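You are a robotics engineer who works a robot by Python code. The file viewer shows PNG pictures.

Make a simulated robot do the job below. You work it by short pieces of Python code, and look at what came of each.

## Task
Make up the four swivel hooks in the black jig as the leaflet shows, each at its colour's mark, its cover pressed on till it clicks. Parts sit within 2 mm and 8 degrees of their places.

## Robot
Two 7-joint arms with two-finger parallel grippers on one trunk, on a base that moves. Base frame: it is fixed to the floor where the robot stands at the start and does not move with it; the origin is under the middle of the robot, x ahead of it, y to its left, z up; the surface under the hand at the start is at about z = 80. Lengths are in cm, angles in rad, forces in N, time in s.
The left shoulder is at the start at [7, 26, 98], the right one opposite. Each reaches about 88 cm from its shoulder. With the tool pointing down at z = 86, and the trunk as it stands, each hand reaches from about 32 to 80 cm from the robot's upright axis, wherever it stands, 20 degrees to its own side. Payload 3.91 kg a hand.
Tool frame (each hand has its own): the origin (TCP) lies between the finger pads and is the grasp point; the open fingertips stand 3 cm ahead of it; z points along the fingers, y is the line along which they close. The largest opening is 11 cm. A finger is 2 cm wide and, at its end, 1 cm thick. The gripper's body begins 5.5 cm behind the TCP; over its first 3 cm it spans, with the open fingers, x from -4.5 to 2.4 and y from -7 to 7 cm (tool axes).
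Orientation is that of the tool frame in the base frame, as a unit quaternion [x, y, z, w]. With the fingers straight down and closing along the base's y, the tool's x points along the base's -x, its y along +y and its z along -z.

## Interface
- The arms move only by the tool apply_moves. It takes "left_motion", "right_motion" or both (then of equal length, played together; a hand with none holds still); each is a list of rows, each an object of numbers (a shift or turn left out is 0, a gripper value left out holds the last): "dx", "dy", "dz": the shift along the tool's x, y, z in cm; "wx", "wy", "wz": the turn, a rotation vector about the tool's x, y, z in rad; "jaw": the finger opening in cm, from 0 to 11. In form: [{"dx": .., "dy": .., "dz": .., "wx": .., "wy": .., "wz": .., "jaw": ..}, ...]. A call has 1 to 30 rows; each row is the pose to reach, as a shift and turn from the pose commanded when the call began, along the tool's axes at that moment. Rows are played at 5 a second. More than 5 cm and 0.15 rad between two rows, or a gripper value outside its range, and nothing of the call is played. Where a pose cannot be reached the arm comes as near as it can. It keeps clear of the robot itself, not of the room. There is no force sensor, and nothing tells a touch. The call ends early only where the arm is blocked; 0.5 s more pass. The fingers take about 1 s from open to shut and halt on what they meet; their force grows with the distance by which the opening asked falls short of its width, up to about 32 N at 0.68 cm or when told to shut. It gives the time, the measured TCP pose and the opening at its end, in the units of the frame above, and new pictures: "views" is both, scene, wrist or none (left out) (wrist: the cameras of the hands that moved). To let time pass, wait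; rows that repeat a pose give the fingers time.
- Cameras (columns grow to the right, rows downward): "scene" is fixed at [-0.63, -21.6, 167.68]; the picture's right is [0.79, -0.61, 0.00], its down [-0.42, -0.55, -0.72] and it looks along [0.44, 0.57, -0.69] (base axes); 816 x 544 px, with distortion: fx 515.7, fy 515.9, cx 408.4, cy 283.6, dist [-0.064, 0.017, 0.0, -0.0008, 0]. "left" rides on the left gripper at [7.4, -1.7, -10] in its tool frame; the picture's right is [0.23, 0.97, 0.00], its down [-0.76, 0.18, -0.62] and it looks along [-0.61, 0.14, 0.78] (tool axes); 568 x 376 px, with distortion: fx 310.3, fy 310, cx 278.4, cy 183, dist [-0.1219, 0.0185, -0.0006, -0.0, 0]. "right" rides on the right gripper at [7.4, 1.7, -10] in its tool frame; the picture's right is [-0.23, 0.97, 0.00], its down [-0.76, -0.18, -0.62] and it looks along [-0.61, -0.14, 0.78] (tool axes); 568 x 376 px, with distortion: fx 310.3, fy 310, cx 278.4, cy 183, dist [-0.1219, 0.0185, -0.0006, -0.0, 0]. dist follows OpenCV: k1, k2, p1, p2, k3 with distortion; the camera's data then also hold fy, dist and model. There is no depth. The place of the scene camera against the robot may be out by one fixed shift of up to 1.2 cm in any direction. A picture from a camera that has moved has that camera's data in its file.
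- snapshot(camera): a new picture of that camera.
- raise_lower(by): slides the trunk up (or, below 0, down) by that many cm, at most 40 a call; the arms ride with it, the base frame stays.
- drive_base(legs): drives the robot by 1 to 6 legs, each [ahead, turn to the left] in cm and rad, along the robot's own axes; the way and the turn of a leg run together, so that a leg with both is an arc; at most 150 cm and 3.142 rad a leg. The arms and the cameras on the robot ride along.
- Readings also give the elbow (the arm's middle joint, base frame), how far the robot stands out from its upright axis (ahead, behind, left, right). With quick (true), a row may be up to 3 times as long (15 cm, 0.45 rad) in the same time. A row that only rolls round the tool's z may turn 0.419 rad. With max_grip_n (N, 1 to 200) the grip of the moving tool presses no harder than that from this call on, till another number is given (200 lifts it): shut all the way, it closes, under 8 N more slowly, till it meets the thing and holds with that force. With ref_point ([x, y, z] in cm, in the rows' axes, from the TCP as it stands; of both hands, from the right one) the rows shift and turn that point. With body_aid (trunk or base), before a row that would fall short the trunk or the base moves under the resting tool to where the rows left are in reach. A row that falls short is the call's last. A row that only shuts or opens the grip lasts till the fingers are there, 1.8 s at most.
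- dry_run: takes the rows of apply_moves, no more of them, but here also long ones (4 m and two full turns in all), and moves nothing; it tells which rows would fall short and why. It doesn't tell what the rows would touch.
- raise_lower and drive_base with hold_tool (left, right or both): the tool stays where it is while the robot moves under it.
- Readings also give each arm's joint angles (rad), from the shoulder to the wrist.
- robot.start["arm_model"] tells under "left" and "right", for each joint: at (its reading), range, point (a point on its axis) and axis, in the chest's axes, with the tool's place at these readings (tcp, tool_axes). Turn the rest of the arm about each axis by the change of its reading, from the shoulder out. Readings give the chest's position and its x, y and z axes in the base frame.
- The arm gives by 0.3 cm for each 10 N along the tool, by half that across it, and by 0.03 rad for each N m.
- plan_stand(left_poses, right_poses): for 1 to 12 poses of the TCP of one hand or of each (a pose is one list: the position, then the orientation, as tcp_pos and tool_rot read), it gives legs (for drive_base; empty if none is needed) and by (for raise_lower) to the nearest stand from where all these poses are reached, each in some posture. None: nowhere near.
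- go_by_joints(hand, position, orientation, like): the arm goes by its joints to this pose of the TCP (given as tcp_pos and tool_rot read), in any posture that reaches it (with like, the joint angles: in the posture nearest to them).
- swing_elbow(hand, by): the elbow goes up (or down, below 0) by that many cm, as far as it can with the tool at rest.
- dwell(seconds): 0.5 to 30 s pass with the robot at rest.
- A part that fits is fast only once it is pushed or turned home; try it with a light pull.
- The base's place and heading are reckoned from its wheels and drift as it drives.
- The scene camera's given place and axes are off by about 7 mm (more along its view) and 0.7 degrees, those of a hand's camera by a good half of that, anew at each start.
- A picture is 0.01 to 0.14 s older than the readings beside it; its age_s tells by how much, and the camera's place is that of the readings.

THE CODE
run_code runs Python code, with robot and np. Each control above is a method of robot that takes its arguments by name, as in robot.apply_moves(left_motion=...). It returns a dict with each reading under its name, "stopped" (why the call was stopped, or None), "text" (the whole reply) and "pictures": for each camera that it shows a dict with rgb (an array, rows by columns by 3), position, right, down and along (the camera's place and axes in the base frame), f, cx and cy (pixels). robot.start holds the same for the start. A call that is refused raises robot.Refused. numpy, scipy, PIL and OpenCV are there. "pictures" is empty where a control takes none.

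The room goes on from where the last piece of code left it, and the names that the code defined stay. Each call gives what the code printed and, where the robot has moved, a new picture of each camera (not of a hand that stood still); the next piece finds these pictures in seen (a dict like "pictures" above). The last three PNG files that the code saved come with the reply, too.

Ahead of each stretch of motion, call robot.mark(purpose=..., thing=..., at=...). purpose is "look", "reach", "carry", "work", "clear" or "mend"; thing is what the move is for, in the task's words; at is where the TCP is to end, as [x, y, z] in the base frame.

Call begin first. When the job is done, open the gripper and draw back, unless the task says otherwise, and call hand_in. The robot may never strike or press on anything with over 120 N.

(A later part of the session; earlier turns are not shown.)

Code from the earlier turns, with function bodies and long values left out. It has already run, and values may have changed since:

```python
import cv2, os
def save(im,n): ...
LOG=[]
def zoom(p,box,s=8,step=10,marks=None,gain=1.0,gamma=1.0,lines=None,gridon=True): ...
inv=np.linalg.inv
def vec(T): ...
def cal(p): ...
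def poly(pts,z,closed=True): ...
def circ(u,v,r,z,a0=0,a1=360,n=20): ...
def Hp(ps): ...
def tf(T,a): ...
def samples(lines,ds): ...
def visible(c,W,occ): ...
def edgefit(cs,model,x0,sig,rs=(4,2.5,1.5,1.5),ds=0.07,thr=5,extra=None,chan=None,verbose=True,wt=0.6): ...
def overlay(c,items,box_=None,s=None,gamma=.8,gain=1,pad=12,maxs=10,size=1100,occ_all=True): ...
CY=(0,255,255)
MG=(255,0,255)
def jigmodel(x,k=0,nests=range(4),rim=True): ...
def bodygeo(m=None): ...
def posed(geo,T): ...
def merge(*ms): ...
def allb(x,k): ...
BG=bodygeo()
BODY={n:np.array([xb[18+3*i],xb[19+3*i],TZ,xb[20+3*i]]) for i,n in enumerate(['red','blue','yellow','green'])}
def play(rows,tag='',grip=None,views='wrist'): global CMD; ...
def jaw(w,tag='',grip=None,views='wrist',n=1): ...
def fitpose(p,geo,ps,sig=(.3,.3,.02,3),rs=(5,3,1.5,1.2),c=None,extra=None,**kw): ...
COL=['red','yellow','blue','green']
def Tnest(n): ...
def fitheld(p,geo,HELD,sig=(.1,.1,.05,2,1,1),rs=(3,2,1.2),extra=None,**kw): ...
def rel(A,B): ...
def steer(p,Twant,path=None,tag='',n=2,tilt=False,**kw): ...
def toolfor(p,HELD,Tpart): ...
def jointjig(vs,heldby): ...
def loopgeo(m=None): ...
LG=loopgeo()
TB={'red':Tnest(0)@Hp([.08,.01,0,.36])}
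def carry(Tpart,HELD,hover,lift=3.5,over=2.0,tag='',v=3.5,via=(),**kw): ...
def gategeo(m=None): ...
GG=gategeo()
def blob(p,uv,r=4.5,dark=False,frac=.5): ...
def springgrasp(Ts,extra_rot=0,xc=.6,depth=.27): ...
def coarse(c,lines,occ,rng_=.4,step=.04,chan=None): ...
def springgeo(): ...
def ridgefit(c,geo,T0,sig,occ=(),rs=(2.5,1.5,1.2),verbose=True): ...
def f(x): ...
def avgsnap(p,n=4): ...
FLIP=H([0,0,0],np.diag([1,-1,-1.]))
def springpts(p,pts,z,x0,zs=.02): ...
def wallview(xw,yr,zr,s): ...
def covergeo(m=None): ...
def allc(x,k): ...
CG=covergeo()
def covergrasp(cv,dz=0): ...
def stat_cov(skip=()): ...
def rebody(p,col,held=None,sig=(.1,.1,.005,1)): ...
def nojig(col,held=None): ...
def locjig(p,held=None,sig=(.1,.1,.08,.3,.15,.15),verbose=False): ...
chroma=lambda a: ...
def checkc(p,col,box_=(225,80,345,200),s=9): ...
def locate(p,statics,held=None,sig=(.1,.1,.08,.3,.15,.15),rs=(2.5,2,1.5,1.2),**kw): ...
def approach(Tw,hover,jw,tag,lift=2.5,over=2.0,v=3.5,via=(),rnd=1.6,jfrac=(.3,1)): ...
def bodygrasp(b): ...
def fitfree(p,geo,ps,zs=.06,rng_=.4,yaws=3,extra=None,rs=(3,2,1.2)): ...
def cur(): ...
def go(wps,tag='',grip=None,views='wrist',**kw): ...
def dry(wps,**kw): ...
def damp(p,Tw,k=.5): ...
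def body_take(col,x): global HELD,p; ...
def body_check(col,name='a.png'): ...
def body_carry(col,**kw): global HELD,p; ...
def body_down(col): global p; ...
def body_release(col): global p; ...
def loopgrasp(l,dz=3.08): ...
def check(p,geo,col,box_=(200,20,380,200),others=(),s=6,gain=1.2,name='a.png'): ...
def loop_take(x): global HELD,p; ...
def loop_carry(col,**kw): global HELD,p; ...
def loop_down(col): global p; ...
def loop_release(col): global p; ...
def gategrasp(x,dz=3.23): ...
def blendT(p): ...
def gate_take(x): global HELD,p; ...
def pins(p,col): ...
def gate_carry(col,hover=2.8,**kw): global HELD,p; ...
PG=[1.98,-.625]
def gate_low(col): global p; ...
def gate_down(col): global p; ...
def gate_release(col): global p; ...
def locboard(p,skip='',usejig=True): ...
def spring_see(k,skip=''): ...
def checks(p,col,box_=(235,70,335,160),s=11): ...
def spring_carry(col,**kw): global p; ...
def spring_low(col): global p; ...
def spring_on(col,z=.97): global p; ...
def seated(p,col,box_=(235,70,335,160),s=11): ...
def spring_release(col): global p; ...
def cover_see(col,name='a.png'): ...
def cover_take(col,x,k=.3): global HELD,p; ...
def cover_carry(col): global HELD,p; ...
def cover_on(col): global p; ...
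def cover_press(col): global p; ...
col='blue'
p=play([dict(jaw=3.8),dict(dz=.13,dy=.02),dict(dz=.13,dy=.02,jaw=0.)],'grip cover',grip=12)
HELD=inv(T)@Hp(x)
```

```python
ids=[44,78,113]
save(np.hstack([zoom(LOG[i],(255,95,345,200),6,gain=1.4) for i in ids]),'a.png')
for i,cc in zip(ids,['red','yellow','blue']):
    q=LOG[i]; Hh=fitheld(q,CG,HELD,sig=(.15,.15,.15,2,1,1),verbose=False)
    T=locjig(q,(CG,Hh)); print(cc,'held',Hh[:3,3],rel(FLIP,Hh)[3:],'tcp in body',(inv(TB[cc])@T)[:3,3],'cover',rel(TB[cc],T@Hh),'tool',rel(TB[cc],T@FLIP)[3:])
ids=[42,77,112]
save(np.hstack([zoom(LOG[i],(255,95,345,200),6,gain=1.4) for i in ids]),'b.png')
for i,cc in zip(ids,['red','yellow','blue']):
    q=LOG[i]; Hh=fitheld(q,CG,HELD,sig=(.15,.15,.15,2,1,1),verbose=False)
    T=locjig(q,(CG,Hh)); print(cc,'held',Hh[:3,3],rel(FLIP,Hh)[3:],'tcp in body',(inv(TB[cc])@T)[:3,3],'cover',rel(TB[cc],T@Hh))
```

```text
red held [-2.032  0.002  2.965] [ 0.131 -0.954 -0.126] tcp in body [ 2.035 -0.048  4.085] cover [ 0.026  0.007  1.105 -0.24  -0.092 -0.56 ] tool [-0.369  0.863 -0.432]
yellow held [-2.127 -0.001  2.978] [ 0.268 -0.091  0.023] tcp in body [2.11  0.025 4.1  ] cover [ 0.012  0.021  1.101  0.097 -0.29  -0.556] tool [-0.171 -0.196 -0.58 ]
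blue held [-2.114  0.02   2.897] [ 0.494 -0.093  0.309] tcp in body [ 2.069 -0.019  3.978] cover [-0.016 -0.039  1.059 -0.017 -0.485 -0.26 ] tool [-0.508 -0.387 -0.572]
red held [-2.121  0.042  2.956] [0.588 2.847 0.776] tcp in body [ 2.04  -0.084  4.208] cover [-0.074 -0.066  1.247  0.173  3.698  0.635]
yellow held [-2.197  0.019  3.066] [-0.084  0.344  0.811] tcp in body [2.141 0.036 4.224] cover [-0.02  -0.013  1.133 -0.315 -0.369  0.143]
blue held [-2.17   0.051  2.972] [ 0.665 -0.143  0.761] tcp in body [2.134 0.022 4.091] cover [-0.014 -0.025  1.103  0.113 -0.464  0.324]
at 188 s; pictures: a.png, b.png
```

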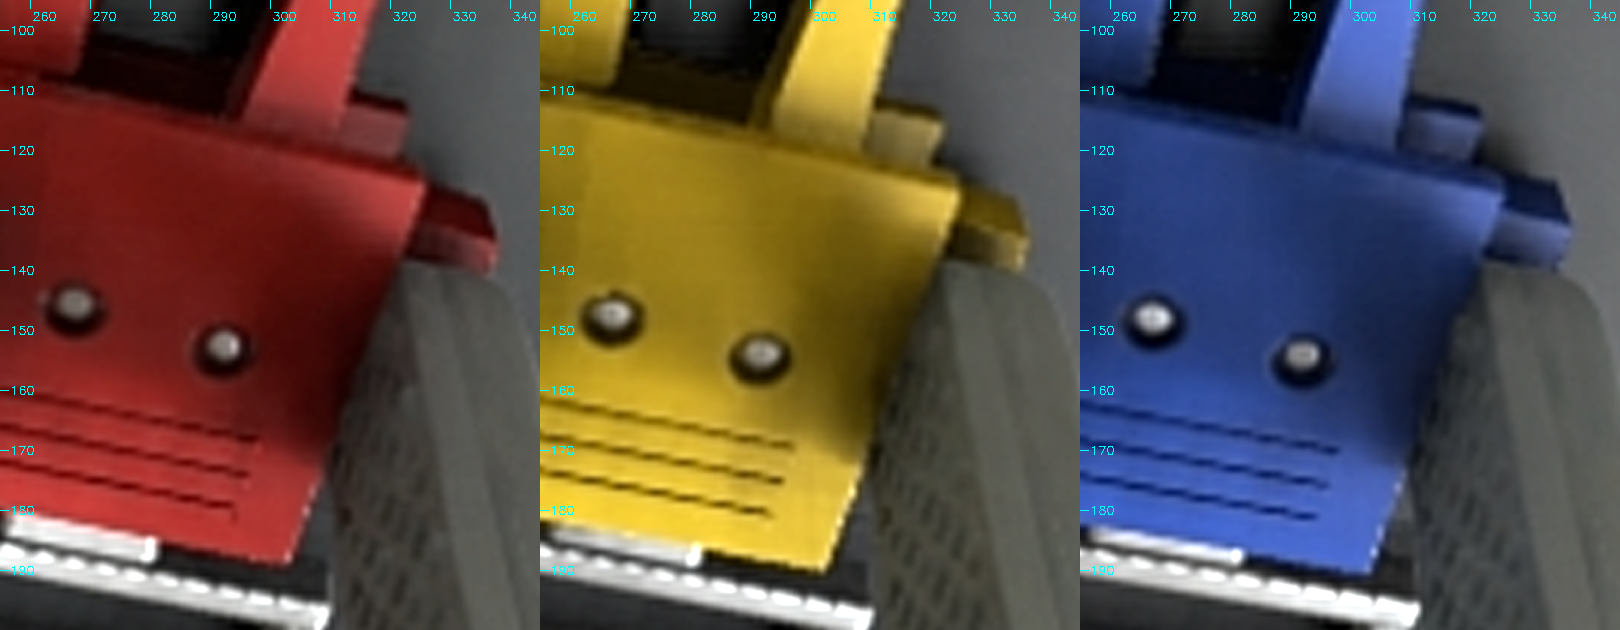

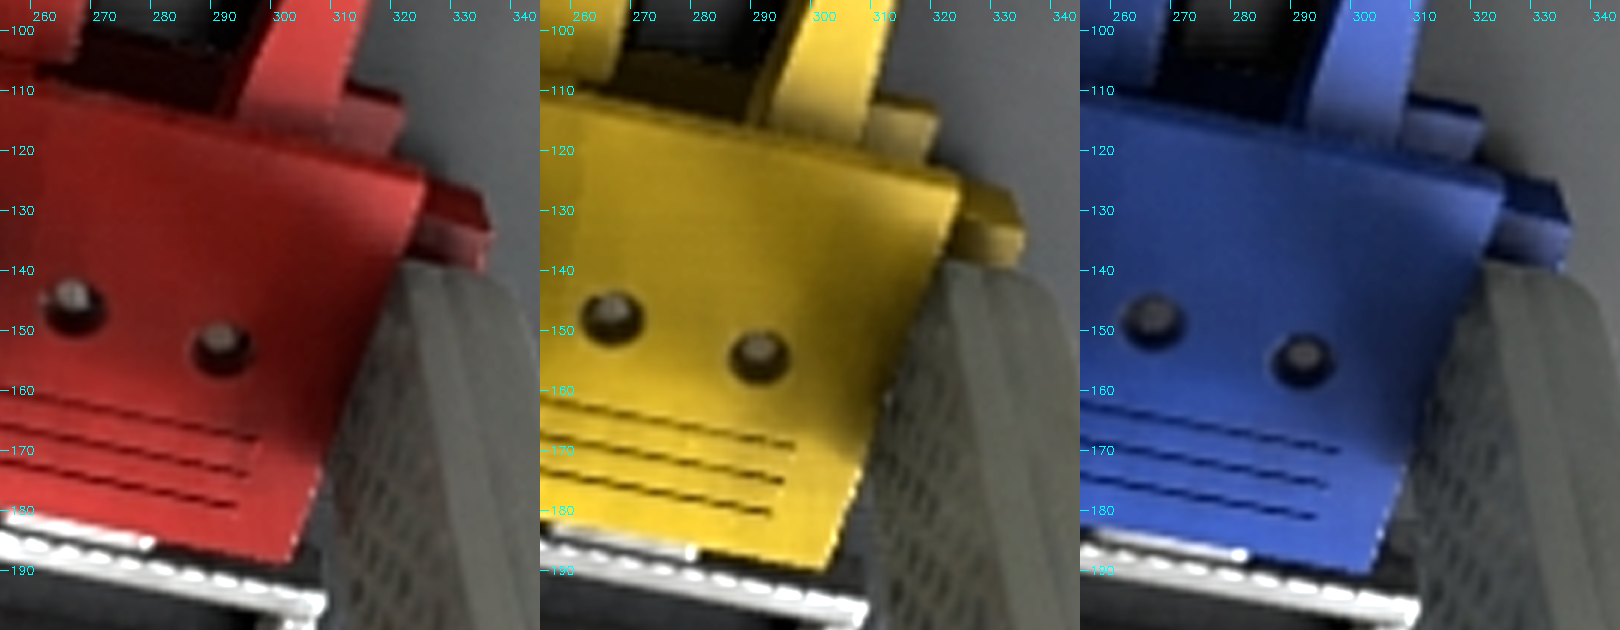

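```python
def gateang(q,cc,Hh=None,name=None):
    Tc=q['T']@Hh if Hh is not None else TB[cc]@Hp([0,0,1.05,0])
    c=cal(q); out=[]
    for a0 in (-3,0,3):
        x=edgefit([c],lambda x,k:posed(GG,TB[cc]@Hp([PG[0]+x[0],PG[1]+x[1],.25,x[2]])),[0,0,a0],(.04,.04,6),rs=(3,2,1.2),extra=lambda k:[(BG[1],TB[cc]),(CG[1],Tc)],verbose=False); out.append(x)
    if name: save(overlay(c,[(*posed(GG,TB[cc]@Hp([PG[0]+x[0],PG[1]+x[1],.25,x[2]])),MG)],pad=25,gain=1.4),name)
    return np.array(out)
print(gateang(LOG[112],'blue',HELD)); print(gateang(LOG[113],'blue',HELD)); print(gateang(p,'blue',HELD,'a.png'))
print('yellow',gateang(p,'yellow'))
```

```text
[[ 0.048 -0.095  1.051]
 [ 0.016 -0.028  2.297]
 [ 0.016 -0.028  2.289]]
[[ 0.049 -0.095  0.782]
 [ 0.011 -0.036  2.252]
 [ 0.01  -0.038  2.287]]
[[-0.064 -0.044  0.313]
 [ 0.026 -0.017  2.225]
 [ 0.025 -0.019  2.264]]
yellow [[ 0.018  0.033 -0.942]
 [ 0.017  0.032 -0.931]
 [ 0.017  0.032 -0.924]]
at 188 s; pictures: a.png
```

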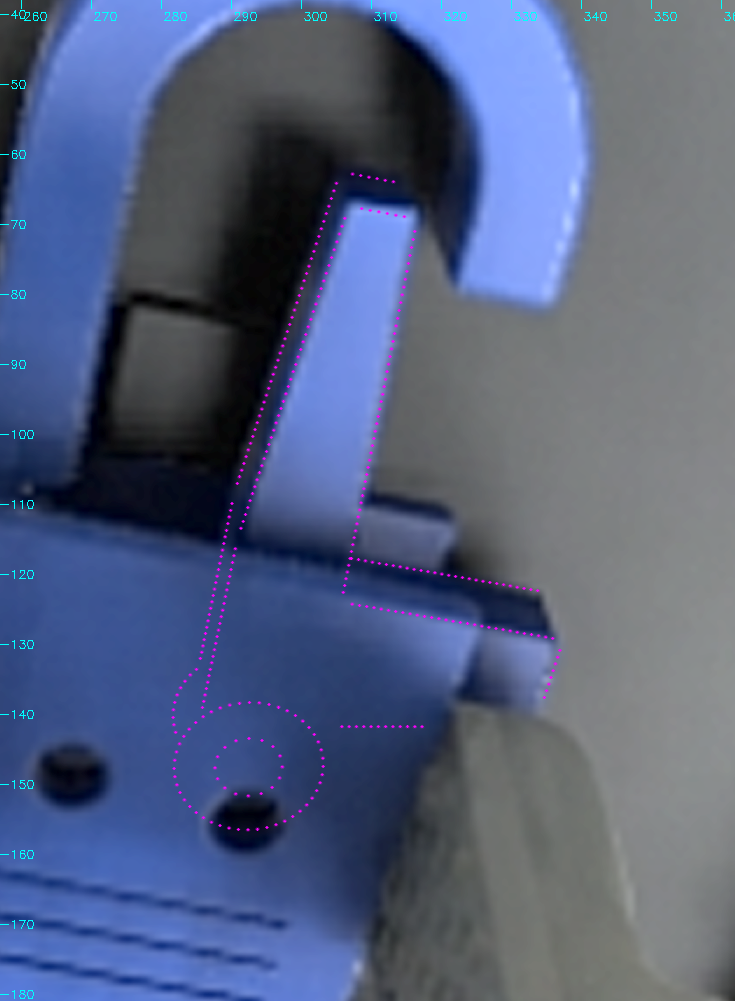

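```python
robot.mark(purpose='mend',thing='blue cover',at=(cur()[0]-[0,0,.1]).tolist())
T=locjig(p,(CG,HELD)); print(rel(TB[col],T@HELD))
Tw=damp(p,toolfor(p,HELD,TB[col]@Hp([0.0,0,1.19,0])),.3)
d=vec(inv(T)@Tw); print(d)
rows=[dict(dz=-.45),dict(dz=-.8),dict(dx=d[0],dy=d[1],dz=-.6),dict(dx=d[0],dy=d[1],dz=-.2),dict(dx=d[0],dy=d[1],dz=d[2]-.05),dict(dx=d[0],dy=d[1],dz=d[2])]
p=play([{a:float(b) for a,b in r.items()} for r in rows],'cover on again',grip=12); avgsnap(p,2); checkc(p,col)
```

```text
[-0.019 -0.02   1.321  0.141 -0.255 -0.144]
[ 0.009 -0.022  0.131 -0.    -0.     0.002]
t 189.4 stopped None tcp [30.0, 26.97, 85.27] yaw -171.74 z [0.0106, -0.0073, -0.9999] jaw 3.31 q [0.227, 2.159, -0.325, 2.196, -1.161, 0.417, -0.162] chest z 97.95
   #115 meas-cmd [-0.045  0.038  0.038 -0.001 -0.002 -0.003]
cover in body [ 0.006 -0.027  1.175  0.133 -0.248 -0.152] T-cmd [ 0.056 -0.009  0.067  0.001 -0.001 -0.004]
at 189 s; pictures: scene, a.png
```

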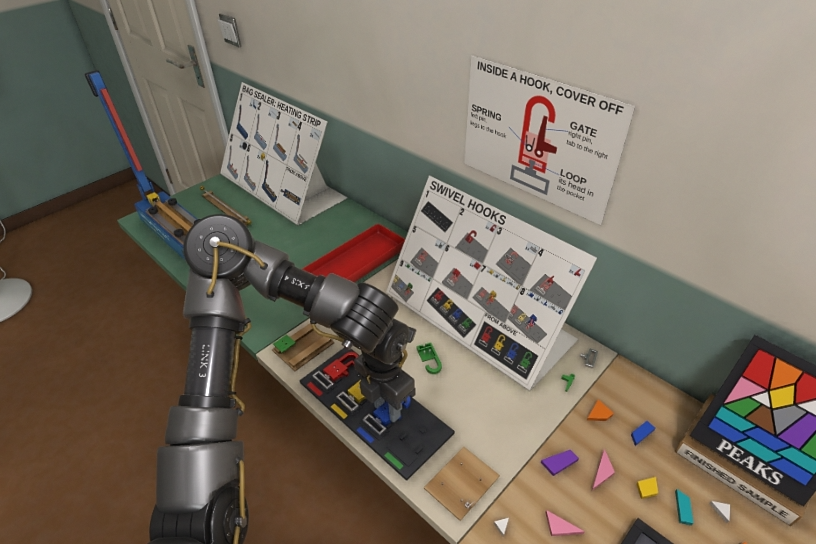

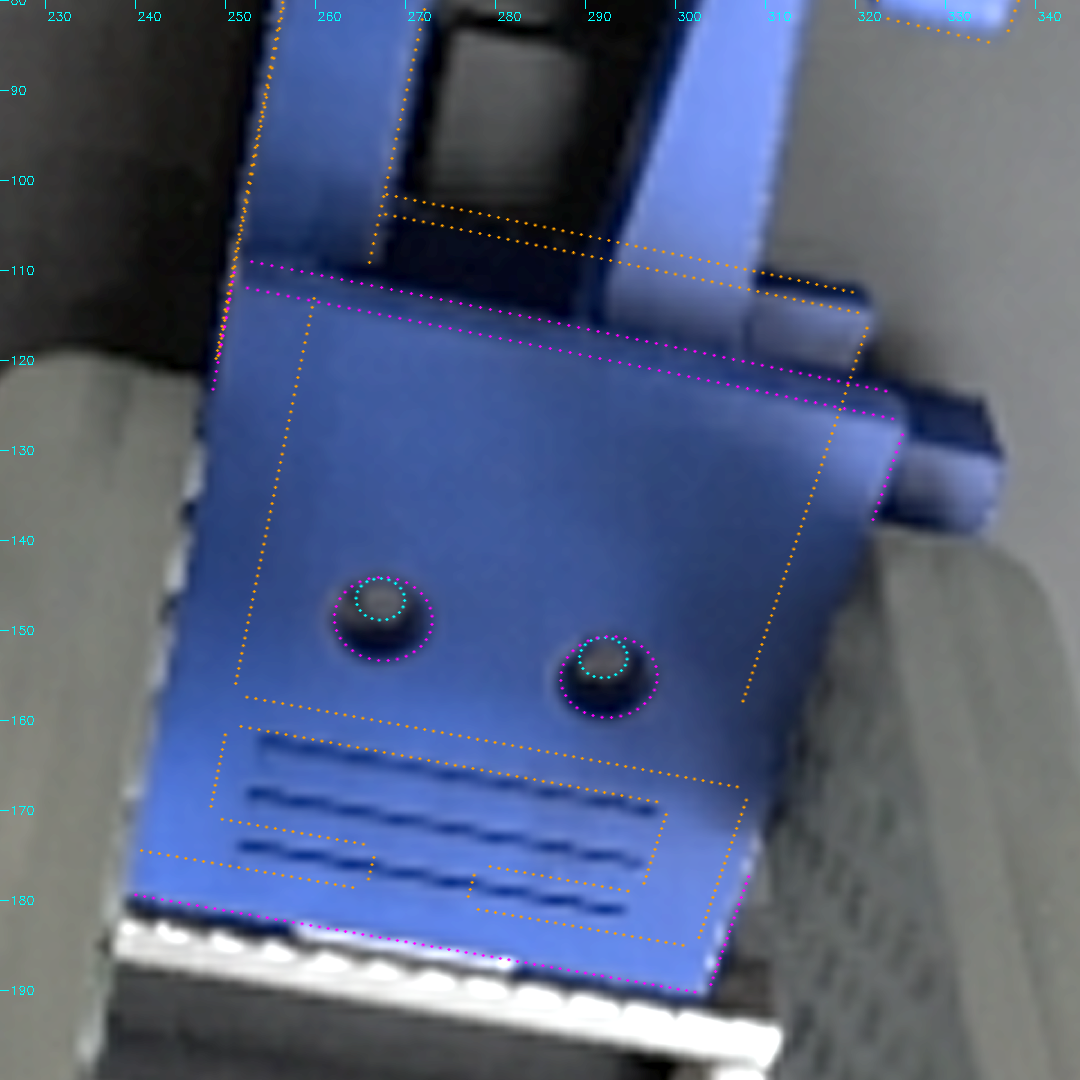

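```python
p=play([dict(jaw=3.9),dict(dx=-.3,dz=-.03)],'cover loose'); avgsnap(p,2)
T=locjig(p,(CG,HELD@Hp([.3,0,-.1,0]))); x=fitpose(p,CG,rel(np.eye(4),TB[col]@Hp([0,0,1.1,0]))[:4],sig=(.1,.1,.08,2),rs=(3,2,1.2)); print('cover in body',rel(TB[col],Hp(x))); HELD=inv(T)@Hp(x); print(HELD[:3,3]); checkc(p,col)
```

```text
t 191.3 stopped None tcp [29.69, 27.04, 85.19] yaw -171.74 z [0.0087, -0.0094, -0.9999] jaw 4.43 q [0.237, 2.159, -0.33, 2.208, -1.161, 0.415, -0.154] chest z 97.95
   #116 meas-cmd [-0.058  0.151 -0.07  -0.003  0.    -0.003]
fit [28.    26.555 82.336  8.919] sd [0.01  0.006 0.018 0.135] n [310] rms 0.21
cover in body [-0.011 -0.022  1.187  0.155  0.     0.   ]
[-1.772  0.095  2.914]
cover in body [-0.011 -0.022  1.187  0.155 -0.     0.   ] T-cmd [-0.03   0.034  0.001  0.     0.001 -0.002]
at 191 s; pictures: scene, left, a.png
```

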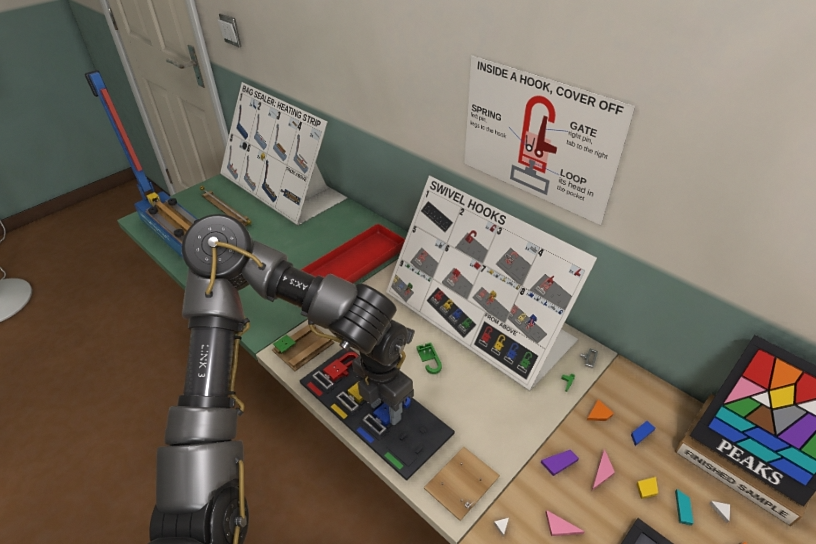

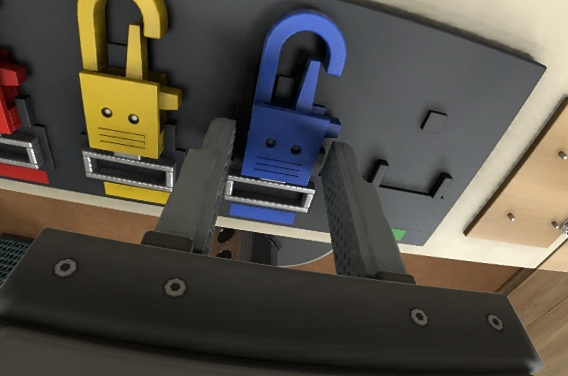

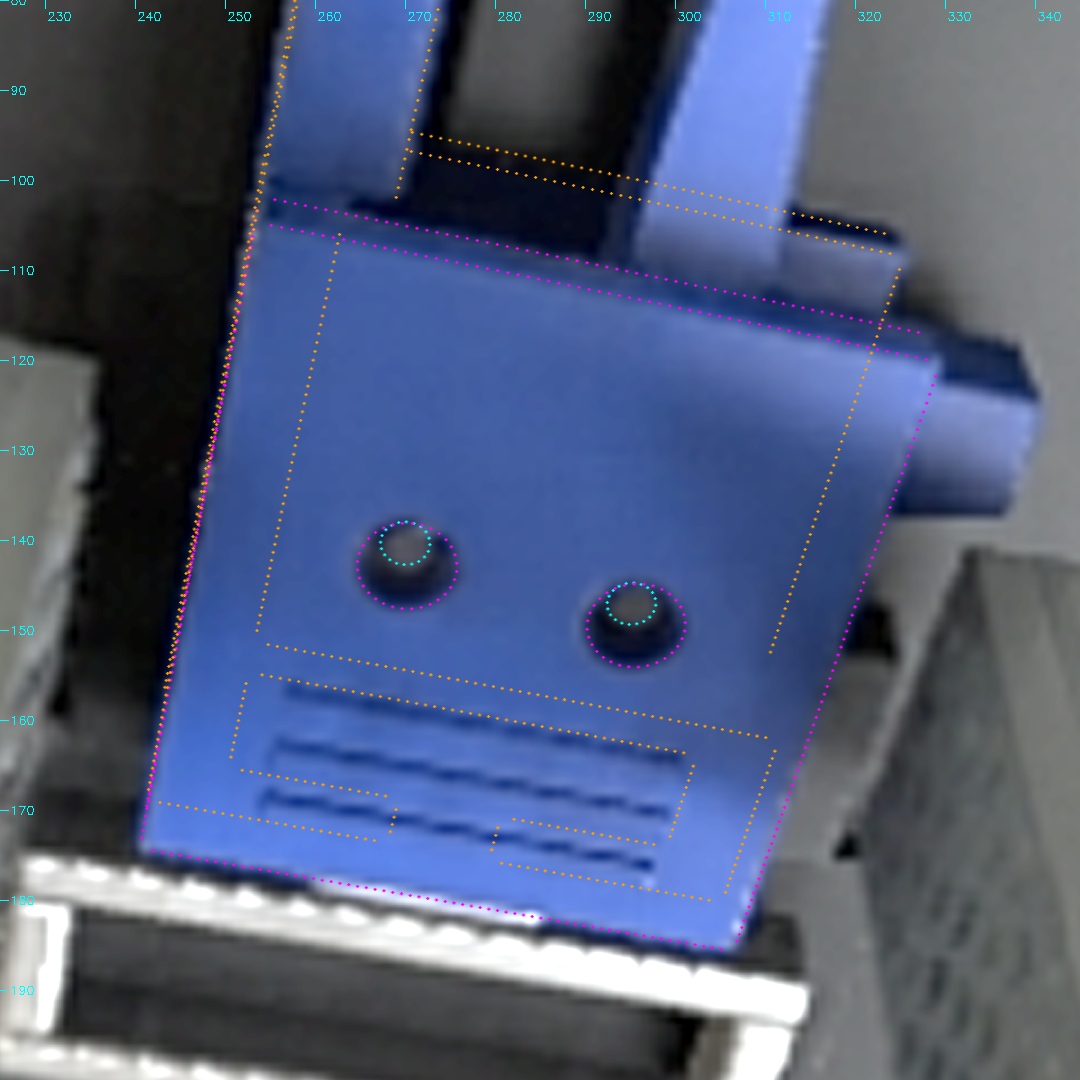

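```python
p=play([dict(dy=.07,dz=-.13),dict(dy=.07,dz=-.13,jaw=0.)],'regrip cover',grip=20); avgsnap(p,2)
Hh=HELD.copy(); Hh[:3,3]+=[0,-.07,.13]
T=locjig(p,(CG,Hh)); x=fitpose(p,CG,rel(np.eye(4),TB[col]@Hp([0,0,1.187,0]))[:4],sig=(.1,.1,.03,2),rs=(3,2,1.2)); print('cover in body',rel(TB[col],Hp(x))); HELD=inv(T)@Hp(x); print(HELD[:3,3]); checkc(p,col)
```

```text
t 192.2 stopped None tcp [29.8, 26.88, 85.45] yaw -171.74 z [0.0087, -0.0094, -0.9999] jaw 3.27 q [0.236, 2.162, -0.326, 2.204, -1.162, 0.422, -0.155] chest z 97.95
   #117 meas-cmd [ 0.043  0.06   0.06  -0.003  0.    -0.003]
fit [27.989 26.595 82.346  8.594] sd [0.01  0.011 0.018 0.181] n [206] rms 0.19
cover in body [-0.016  0.018  1.197 -0.17   0.     0.   ]
[-1.817  0.007  3.08 ]
cover in body [-0.016  0.018  1.197 -0.17  -0.     0.   ] T-cmd [ 0.008  0.065  0.047 -0.001  0.002 -0.002]
at 192 s; pictures: scene, left, a.png
```

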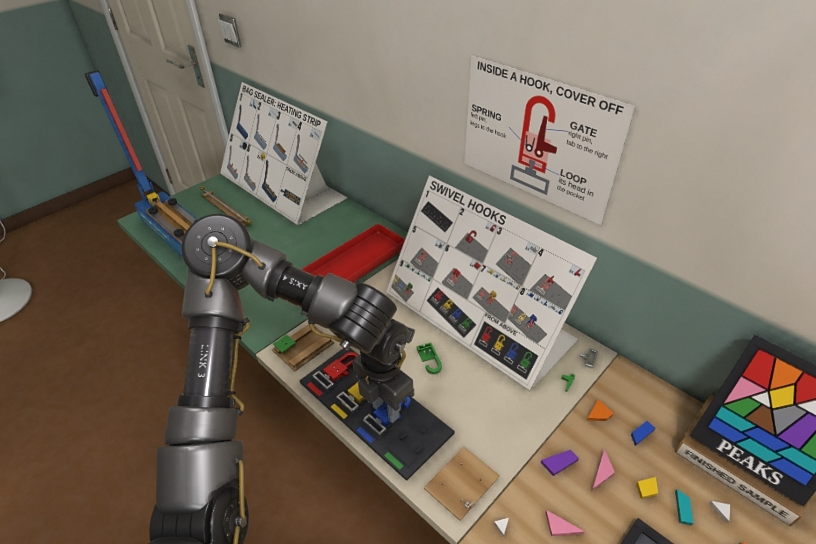

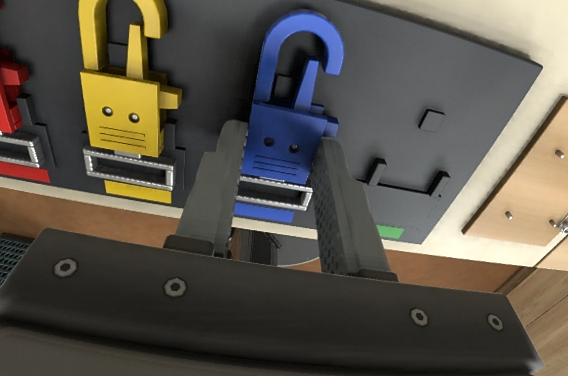

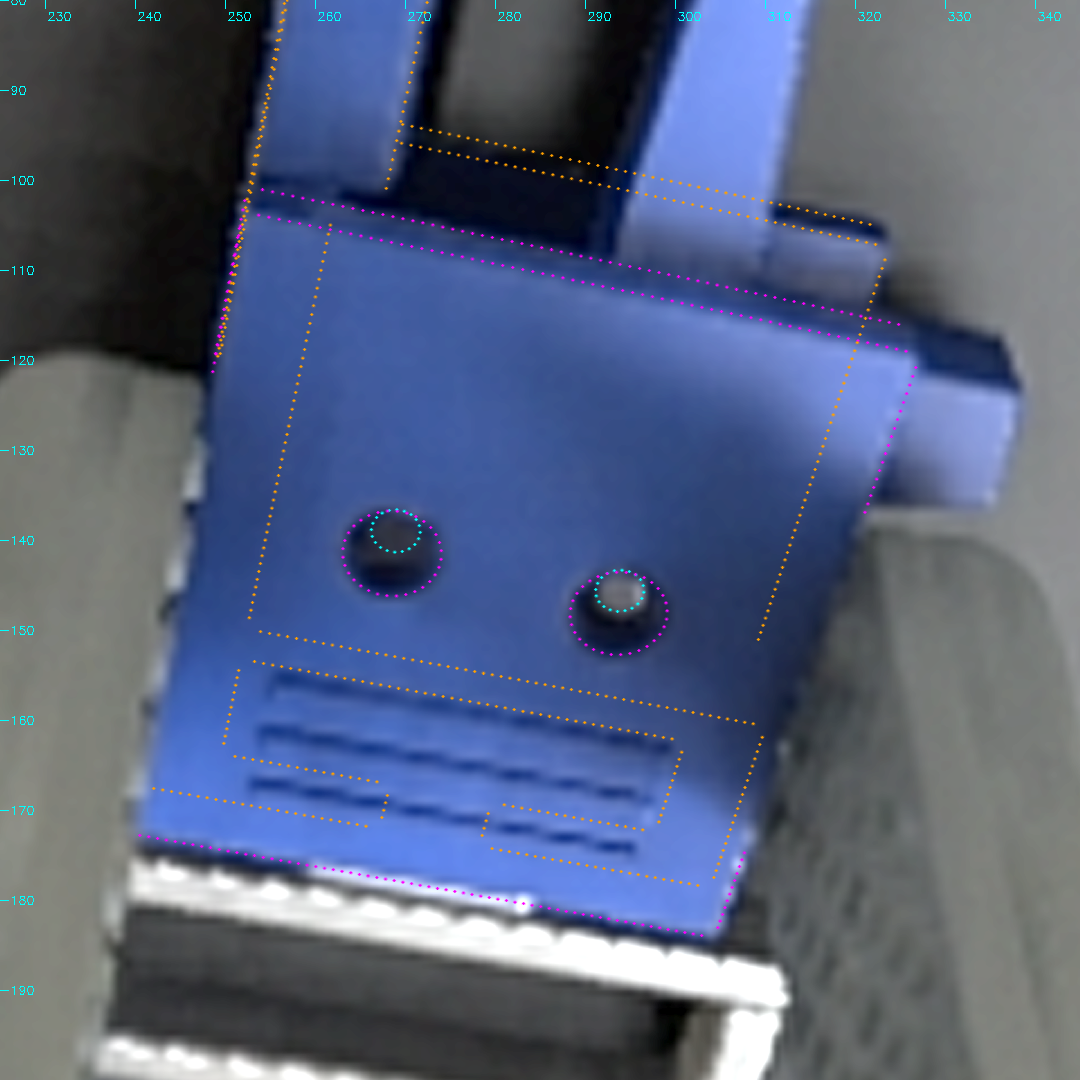

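```python
def cover_press2(col,extra=0.1):
    global p
    robot.mark(purpose='work',thing=col+' cover',at=(cur()[0]-[0,0,.1]).tolist())
    a=play([dict(dz=.06+extra*.5),dict(dz=.25+extra),dict(dz=.52+extra),dict(dz=.76+extra),dict(dz=.85+extra)],'cover press',grip=30); avgsnap(a,2); p=a; checkc(p,col)
    p=play([dict(dz=-.45),dict(dz=-.88),dict(dz=-1.1)],'cover pull'); avgsnap(p,2); r=checkc(p,col)
    save(np.hstack([zoom(a,(225,0,365,215),5,gain=1.3),zoom(p,(225,0,365,215),5,gain=1.3)]),'b.png')
    g=lambda q:cv2.cvtColor(q['rgb'],cv2.COLOR_RGB2GRAY).astype(np.float32)
    for nm,(x0,y0,x1,y1) in dict(hook=(275,5,345,60),holes=(258,132,302,160),loop=(240,175,305,205),jig=(400,100,470,215)).items():
        w=np.eye(2,3,dtype=np.float32)
        try: cv2.findTransformECC(g(a)[y0:y1,x0:x1].copy(),g(p)[y0:y1,x0:x1].copy(),w,cv2.MOTION_TRANSLATION,(3,60,1e-5),None,3); print(nm,w[:,2],end='; ')
        except Exception as e: print(nm,'?')
    return r
r=cover_press2(col)
```

```text
t 193.5 stopped None tcp [29.75, 26.82, 85.23] yaw -171.62 z [0.0126, -0.0071, -0.9999] jaw 3.3 q [0.23, 2.155, -0.326, 2.208, -1.161, 0.408, -0.152] chest z 97.94
   #118 meas-cmd [-0.015  0.006  0.79  -0.001 -0.004 -0.001]
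cover in body [-0.024 -0.031  1.003 -0.09   0.124 -0.378] T-cmd [-0.021  0.014  0.814  0.003 -0.004 -0.001]
t 194.5 stopped None tcp [29.81, 26.84, 85.55] yaw -171.62 z [0.0029, -0.0118, -0.9999] jaw 3.29 q [0.237, 2.162, -0.326, 2.199, -1.164, 0.431, -0.162] chest z 97.94
   #119 meas-cmd [ 0.055  0.019  0.01  -0.005  0.006 -0.001]
cover in body [ 0.006 -0.008  1.336 -0.255 -0.096  0.209] T-cmd [ 0.045  0.046  0.029 -0.003  0.005 -0.004]
hook [-0.07  -0.248]; holes [0.041 0.009]; loop [ 0.04  -1.215]; jig [-2.246 -3.707];
at 194 s; pictures: scene, a.png, b.png
```

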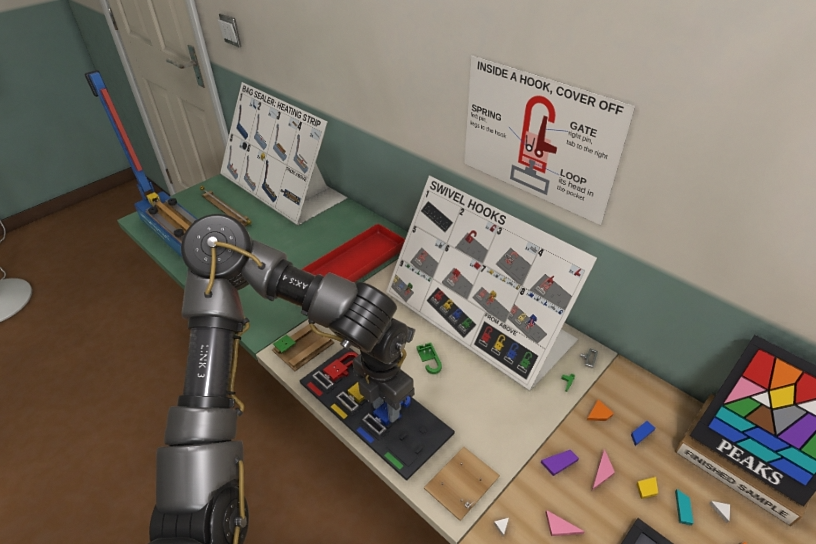

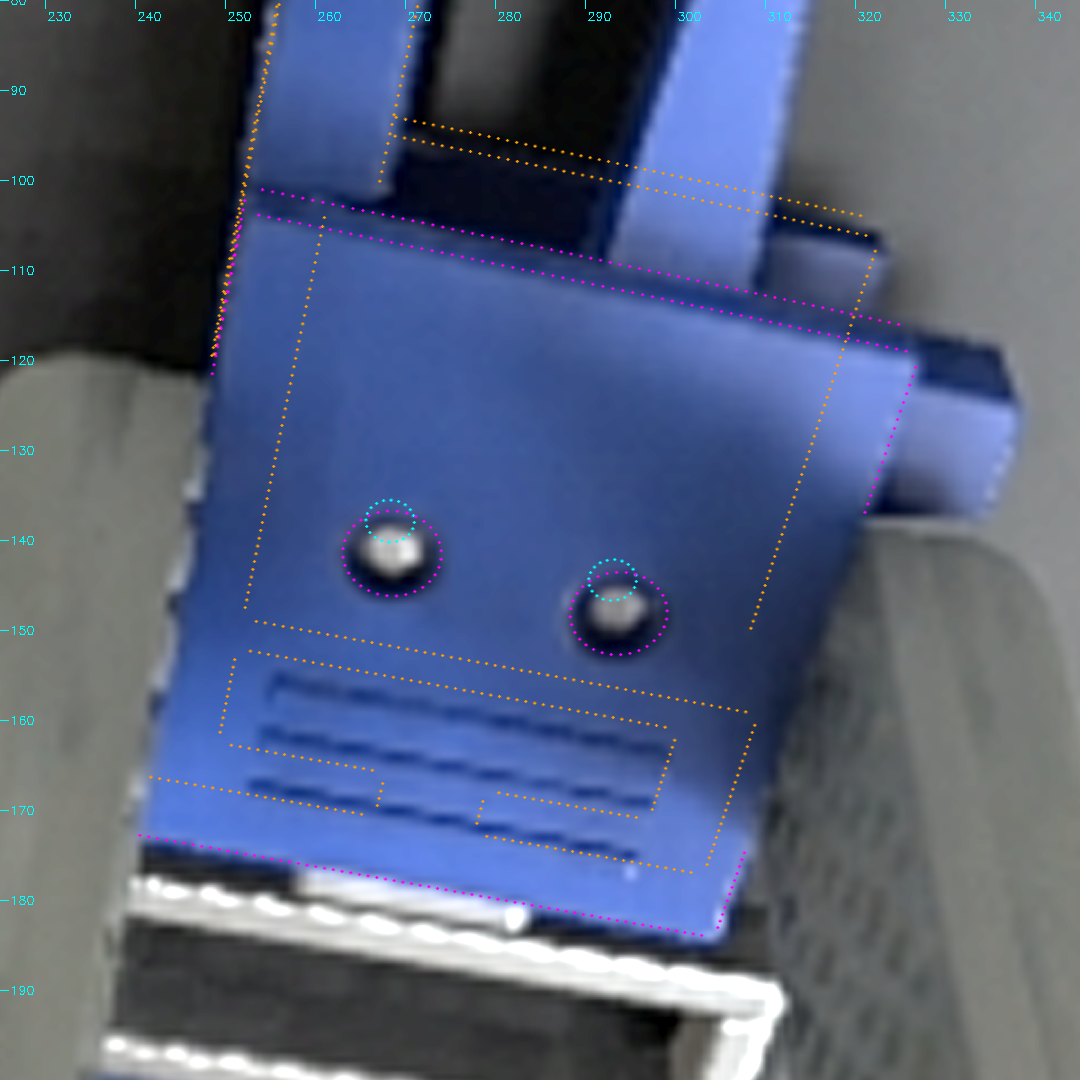

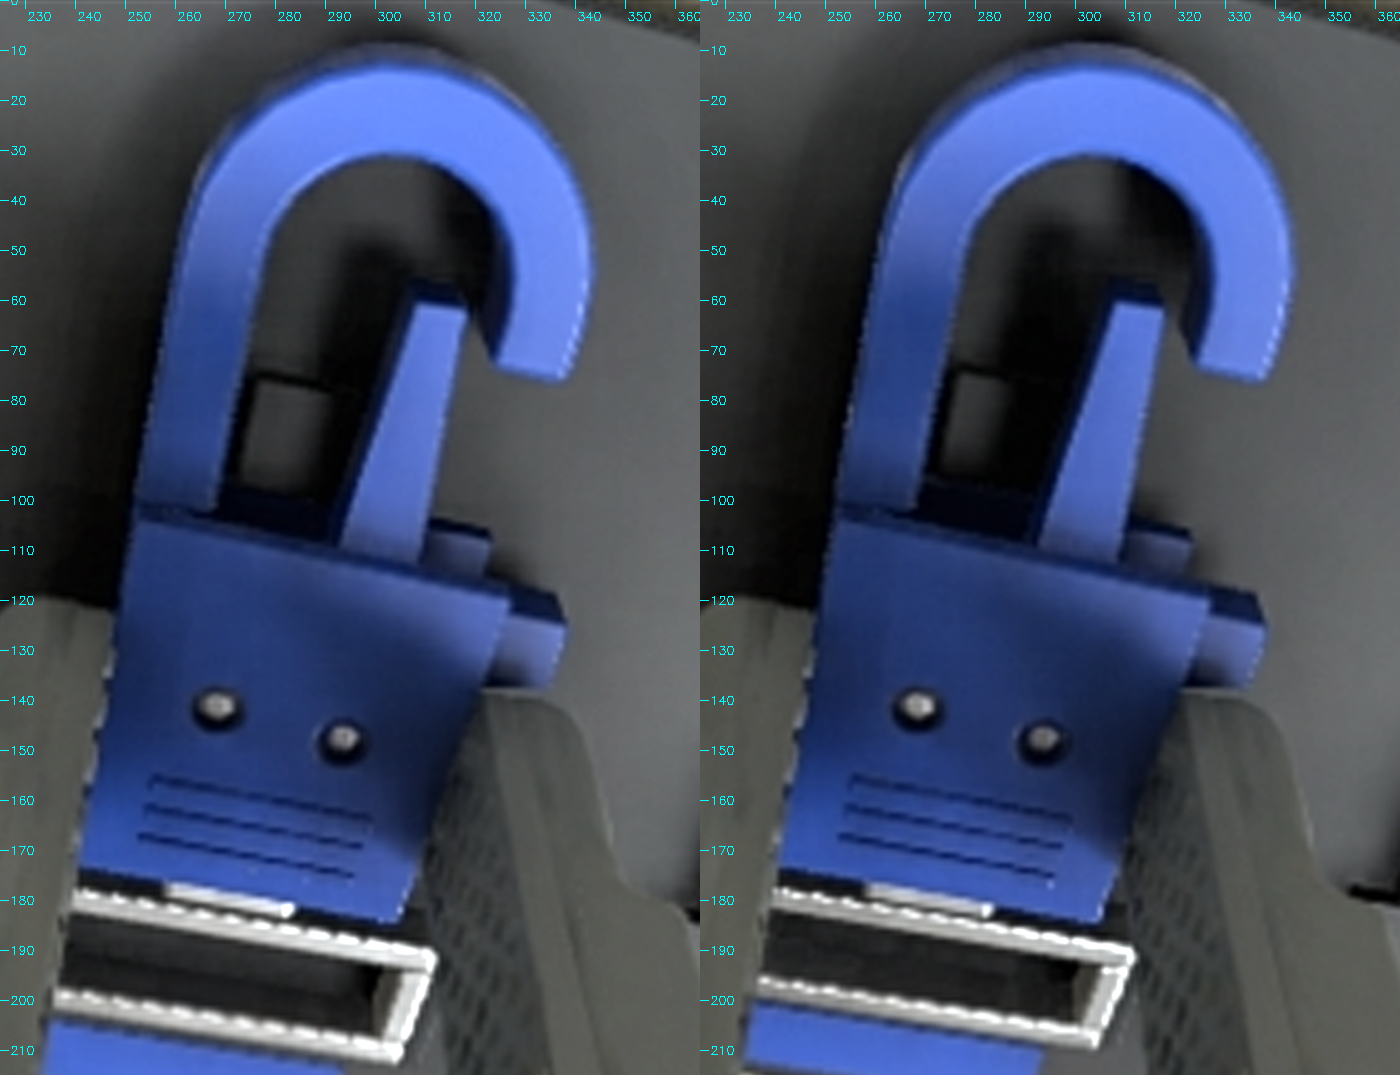

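```python
p=play([dict(dz=.15),dict(dz=.27)],'set down',views='none')
robot.mark(purpose='clear',thing='blue cover',at=[float(v) for v in cur()[0]+[0,0,2]])
p=jaw(4.4,'blue released'); avgsnap(p,2)
T=locjig(p,(CG,HELD))
for cc in ('blue','yellow'):
    x=fitpose(p,CG,rel(np.eye(4),TB[cc]@Hp([0,0,1.1,0]))[:4],sig=(.15,.15,.08,2),rs=(3,2,1.2),verbose=False); print(cc,'cover in nest',rel(Tnest(COL.index(cc)),Hp(x)))
rebody(p,'blue',(CG,HELD),sig=(.05,.08,.003,.5)); print(gateang(p,'blue',None,'a.png'))
np.set_printoptions(precision=2,suppress=True,linewidth=200)
for nm,G in (('BG',BG),('GG',GG),('LG',LG)):
    print(nm)
    for l in G[0]: print('  line',l.tolist() if len(l)<12 else (len(l),np.round(l[[0,len(l)//4,len(l)//2,-1]],2).tolist()))
np.set_printoptions(precision=3)
```

```text
t 195.2 stopped None tcp [29.76, 26.73, 85.21] yaw -171.74 z [0.005, -0.0137, -0.9999] jaw 3.29 q [0.237, 2.157, -0.33, 2.201, -1.162, 0.422, -0.161] chest z 97.95
t 196.0 stopped None tcp [29.92, 26.99, 85.31] yaw -171.62 z [0.0123, -0.0031, -0.9999] jaw 4.38 q [0.232, 2.159, -0.326, 2.204, -1.164, 0.415, -0.157] chest z 97.95
   #120 meas-cmd [ 0.162  0.17   0.04   0.003 -0.003 -0.001]
blue cover in nest [0.101 0.063 1.112 0.116 0.    0.   ]
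yellow cover in nest [0.085 0.035 1.093 0.03  0.    0.   ]
body in nest [0.118 0.114 0.006 0.133 0.    0.   ]
[[ 0.05  -0.097  0.578]
 [ 0.01  -0.04   2.097]
 [ 0.009 -0.041  2.106]]
BG
  line [[0.0, 0.29589307604915005, 1.04843885399842], [0.0, 1.6891227559905757, 1.04843885399842], [6.086340091553016, 1.6891227559905757, 1.04843885399842]]
  line (17, [[6.09, 1.69, 1.05], [7.28, 1.19, 1.05], [7.78, 0.0, 1.05], [6.09, -1.69, 1.05]])
  line [[6.086340091553016, -1.6891227559905757, 1.04843885399842], [5.63271743098585, -1.6891227559905757, 1.04843885399842], [5.63271743098585, -1.0373042760844347, 1.04843885399842], [6.086340091553016, -1.0373042760844347, 1.04843885399842]]
  line (13, [[6.09, -1.04, 1.05], [6.82, -0.73, 1.05], [7.12, 0.0, 1.05], [6.09, 1.04, 1.05]])
  line [[6.086340091553016, 1.0373042760844347, 1.04843885399842], [3.786515314738342, 1.0373042760844347, 1.04843885399842]]
  line [[0.0, -0.29589307604915005, 1.04843885399842], [0.0, -1.6891227559905757, 1.04843885399842], [1.173597310746345, -1.6891227559905757, 1.04843885399842]]
  line [[0.0, 0.29589307604915005, 0.0], [0.0, 1.6891227559905757, 0.0], [6.086340091553016, 1.6891227559905757, 0.0]]
  line (17, [[6.09, 1.69, 0.0], [7.28, 1.19, 0.0], [7.78, 0.0, 0.0], [6.09, -1.69, 0.0]])
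  line [[6.086340091553016, -1.6891227559905757, 0.0], [5.63271743098585, -1.6891227559905757, 0.0], [5.63271743098585, -1.0373042760844347, 0.0], [6.086340091553016, -1.0373042760844347, 0.0]]
  line (13, [[6.09, -1.04, 0.0], [6.82, -0.73, 0.0], [7.12, 0.0, 0.0], [6.09, 1.04, 0.0]])
  line [[6.086340091553016, 1.0373042760844347, 0.0], [3.786515314738342, 1.0373042760844347, 0.0]]
  line [[0.0, -0.29589307604915005, 0.0], [0.0, -1.6891227559905757, 0.0], [1.173597310746345, -1.6891227559905757, 0.0]]
  line [[3.686515314738342, 1.2705519850485654, 1.04843885399842], [1.173597310746345, 1.2705519850485654, 1.04843885399842], [1.173597310746345, -1.6891227559905757, 1.04843885399842]]
  line [[0.0, 0.29589307604915005, 1.04843885399842], [0.32071906843901243, 0.29589307604915005, 1.04843885399842], [0.32071906843901243, 1.2705519850485654, 1.04843885399842], [0.9737137329611164, 1.2705519850485654, 1.04843885399842], [0.9737137329611164, -1.2705519850485654, 1.04843885399842], [0.32071906843901243, -1.2705519850485654, 1.04843885399842], [0.32071906843901243, -0.29589307604915005, 1.04843885399842], [0.0, -0.29589307604915005, 1.04843885399842]]
  line [[3.786515314738342, 1.0373042760844347, 0.25544245256123255], [3.786515314738342, -1.6891227559905757, 0.25544245256123255], [1.173597310746345, -1.6891227559905757, 0.25544245256123255]]
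  line [[3.786515314738342, 1.0373042760844347, 0.0], [3.786515314738342, -1.6891227559905757, 0.0], [1.173597310746345, -1.6891227559905757, 0.0]]
GG
  line [[0.33, 0.4110312653836317, 0.705], [1.708285903167569, 0.4310405675448967, 0.705], [3.9931460437759716, 0.2124892673307283, 0.705], [3.9931460437759716, -0.2124892673307283, 0.705], [1.374258560666468, -0.35005958836000034, 0.705], [1.374258560666468, -1.9069950180258903, 0.705], [0.6757077573357645, -1.9069950180258903, 0.705], [0.4175103983056466, -0.5, 0.705]]
  line [[0.33, 0.4110312653836317, 0.0], [1.708285903167569, 0.4310405675448967, 0.0], [3.9931460437759716, 0.2124892673307283, 0.0], [3.9931460437759716, -0.2124892673307283, 0.0], [1.374258560666468, -0.35005958836000034, 0.0], [1.374258560666468, -1.9069950180258903, 0.0], [0.6757077573357645, -1.9069950180258903, 0.0], [0.4175103983056466, -0.5, 0.0]]
  line (25, [[0.53, 0.0, 0.72], [0.0, 0.53, 0.72], [-0.53, 0.0, 0.72], [0.53, -0.0, 0.72]])
  line (17, [[0.24, 0.0, 0.72], [0.0, 0.24, 0.72], [-0.24, 0.0, 0.72], [0.24, -0.0, 0.72]])
  line (19, [[0.34, 0.41, 0.0], [-0.14, 0.51, 0.0], [-0.53, 0.05, 0.0], [0.26, -0.46, 0.0]])
LG
  line [[-0.818879207076396, -2.3222256411060824, 0.68], [0.818879207076396, -2.3222256411060824, 0.68], [0.818879207076396, 2.3222256411060824, 0.68], [-0.818879207076396, 2.3222256411060824, 0.68], [-0.818879207076396, -2.3222256411060824, 0.68]]
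  line [[-0.5836870789464161, -2.0870335129761024, 0.68], [0.5836870789464161, -2.0870335129761024, 0.68], [0.5836870789464161, 2.0870335129761024, 0.68], [-0.5836870789464161, 2.0870335129761024, 0.68], [-0.5836870789464161, -2.0870335129761024, 0.68]]
  line [[0.898879207076396, -0.6542683790412959, 0.66], [1.2652231158192673, -0.6542683790412959, 0.66], [1.2652231158192673, 0.6542683790412959, 0.66], [0.898879207076396, 0.6542683790412959, 0.66]]
  line [[1.9, 0.3675509294754402, 0.34], [1.9, 0.33957278089785864, 0.4806556512606405], [1.9, 0.2598977546635023, 0.5998977546635023], [1.9, 0.14065565126064053, 0.6795727808978587], [1.9, 2.250600346528662e-17, 0.7075509294754403], [1.9, -0.1406556512606405, 0.6795727808978587], [1.9, -0.25989775466350223, 0.5998977546635023], [1.9, -0.33957278089785864, 0.4806556512606406], [1.9, -0.3675509294754402, 0.3400000000000001]]
  line [[2.365, 0.3675509294754402, 0.34], [2.365, 0.33957278089785864, 0.4806556512606405], [2.365, 0.2598977546635023, 0.5998977546635023], [2.365, 0.14065565126064053, 0.6795727808978587], [2.365, 2.250600346528662e-17, 0.7075509294754403], [2.365, -0.1406556512606405, 0.6795727808978587], [2.365, -0.25989775466350223, 0.5998977546635023], [2.365, -0.33957278089785864, 0.4806556512606406], [2.365, -0.3675509294754402, 0.3400000000000001]]
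  line [[1.9, -0.3675509294754402, 0.34], [2.365, -0.3675509294754402, 0.34]]
  line [[1.9, 0.3675509294754402, 0.34], [2.365, 0.3675509294754402, 0.34]]
at 196 s; pictures: scene, left, a.png
```

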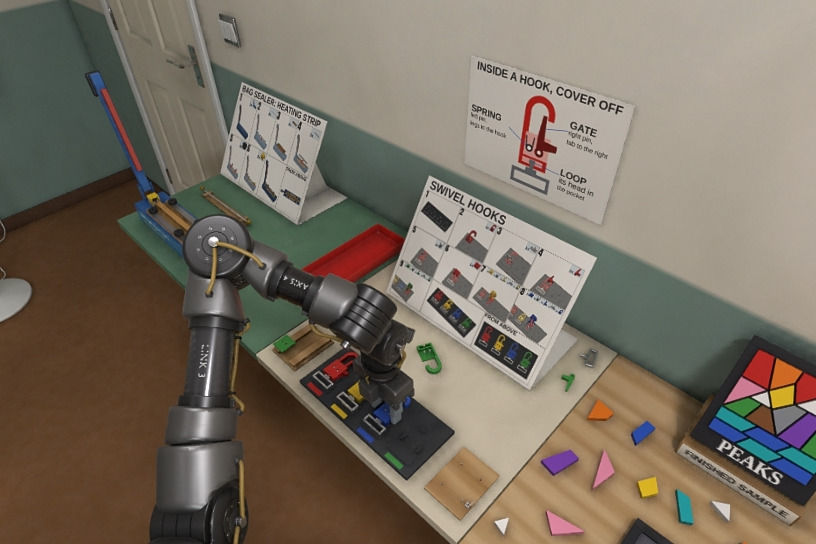

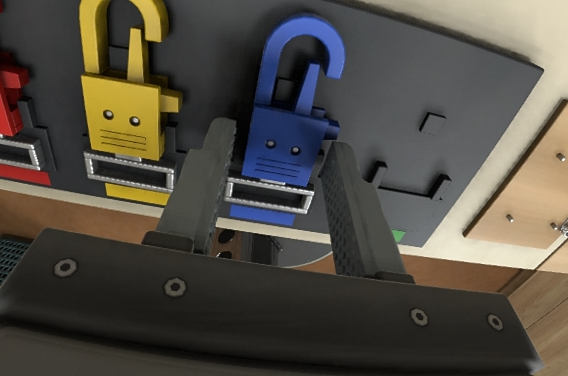

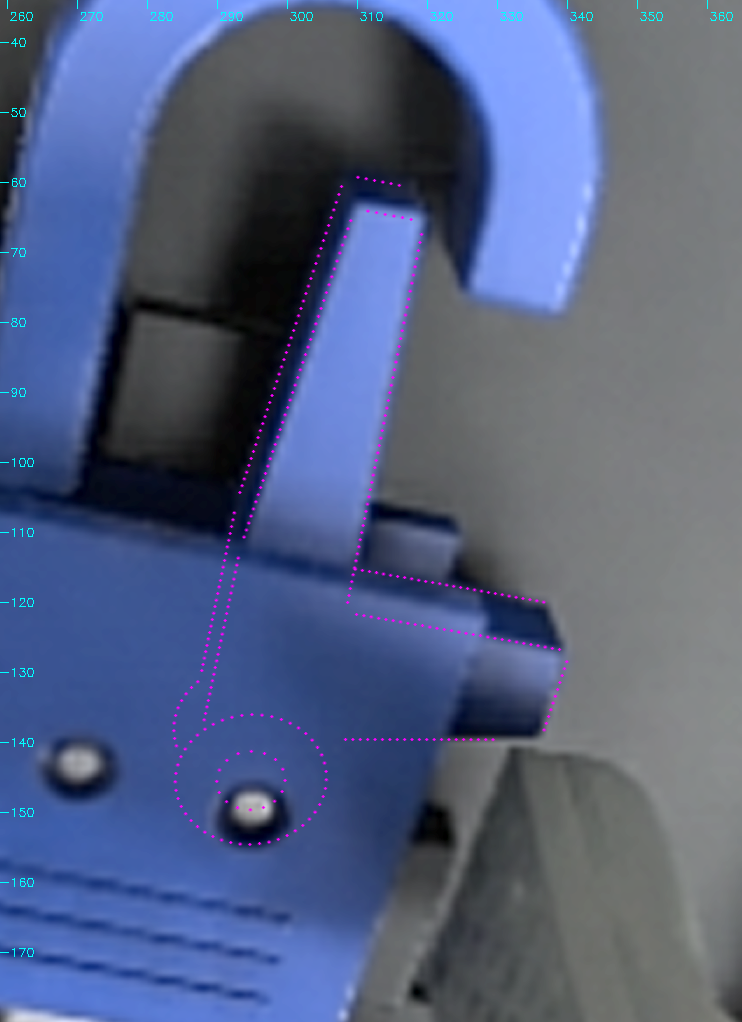

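```python
col='green'
Tw=bodygrasp(BODY[col]); print(Tw[:3,3])
p0_,R0_=cur()
dry([(p0_+[0,0,2.2],R0_),(Tw[:3,3]+[0,0,3.8],Tw[:3,:3]),(Tw[:3,3],Tw[:3,:3])])
robot.mark(purpose='reach',thing='green hook body',at=Tw[:3,3].tolist())
p=approach(Tw,1.4,4.4,'over green body',lift=2.4,over=2.4)
x=fitfree(p,BG,BODY[col]); print(x)
save(overlay(cal(p),[(*posed(BG,Hp(x)),CY)],pad=40),'a.png')
```

```text
[46.683 36.098 83.71 ]
18 every row is in reach
t 199.9 stopped None tcp [46.72, 36.24, 85.05] yaw 71.77 z [-0.0025, -0.0068, -1.0] jaw 4.38 q [-0.326, 2.278, -0.483, 1.407, -0.759, 0.791, -2.621] chest z 97.95
   #121 meas-cmd [ 0.107  0.142 -0.    -0.003  0.005  0.003]
fit [  46.886   36.679   80.102 -108.473] sd [0.004 0.006 0.013 0.056] n [555] rms 0.25
[  46.886   36.679   80.102 -108.473]
at 200 s; pictures: scene, left, a.png
```

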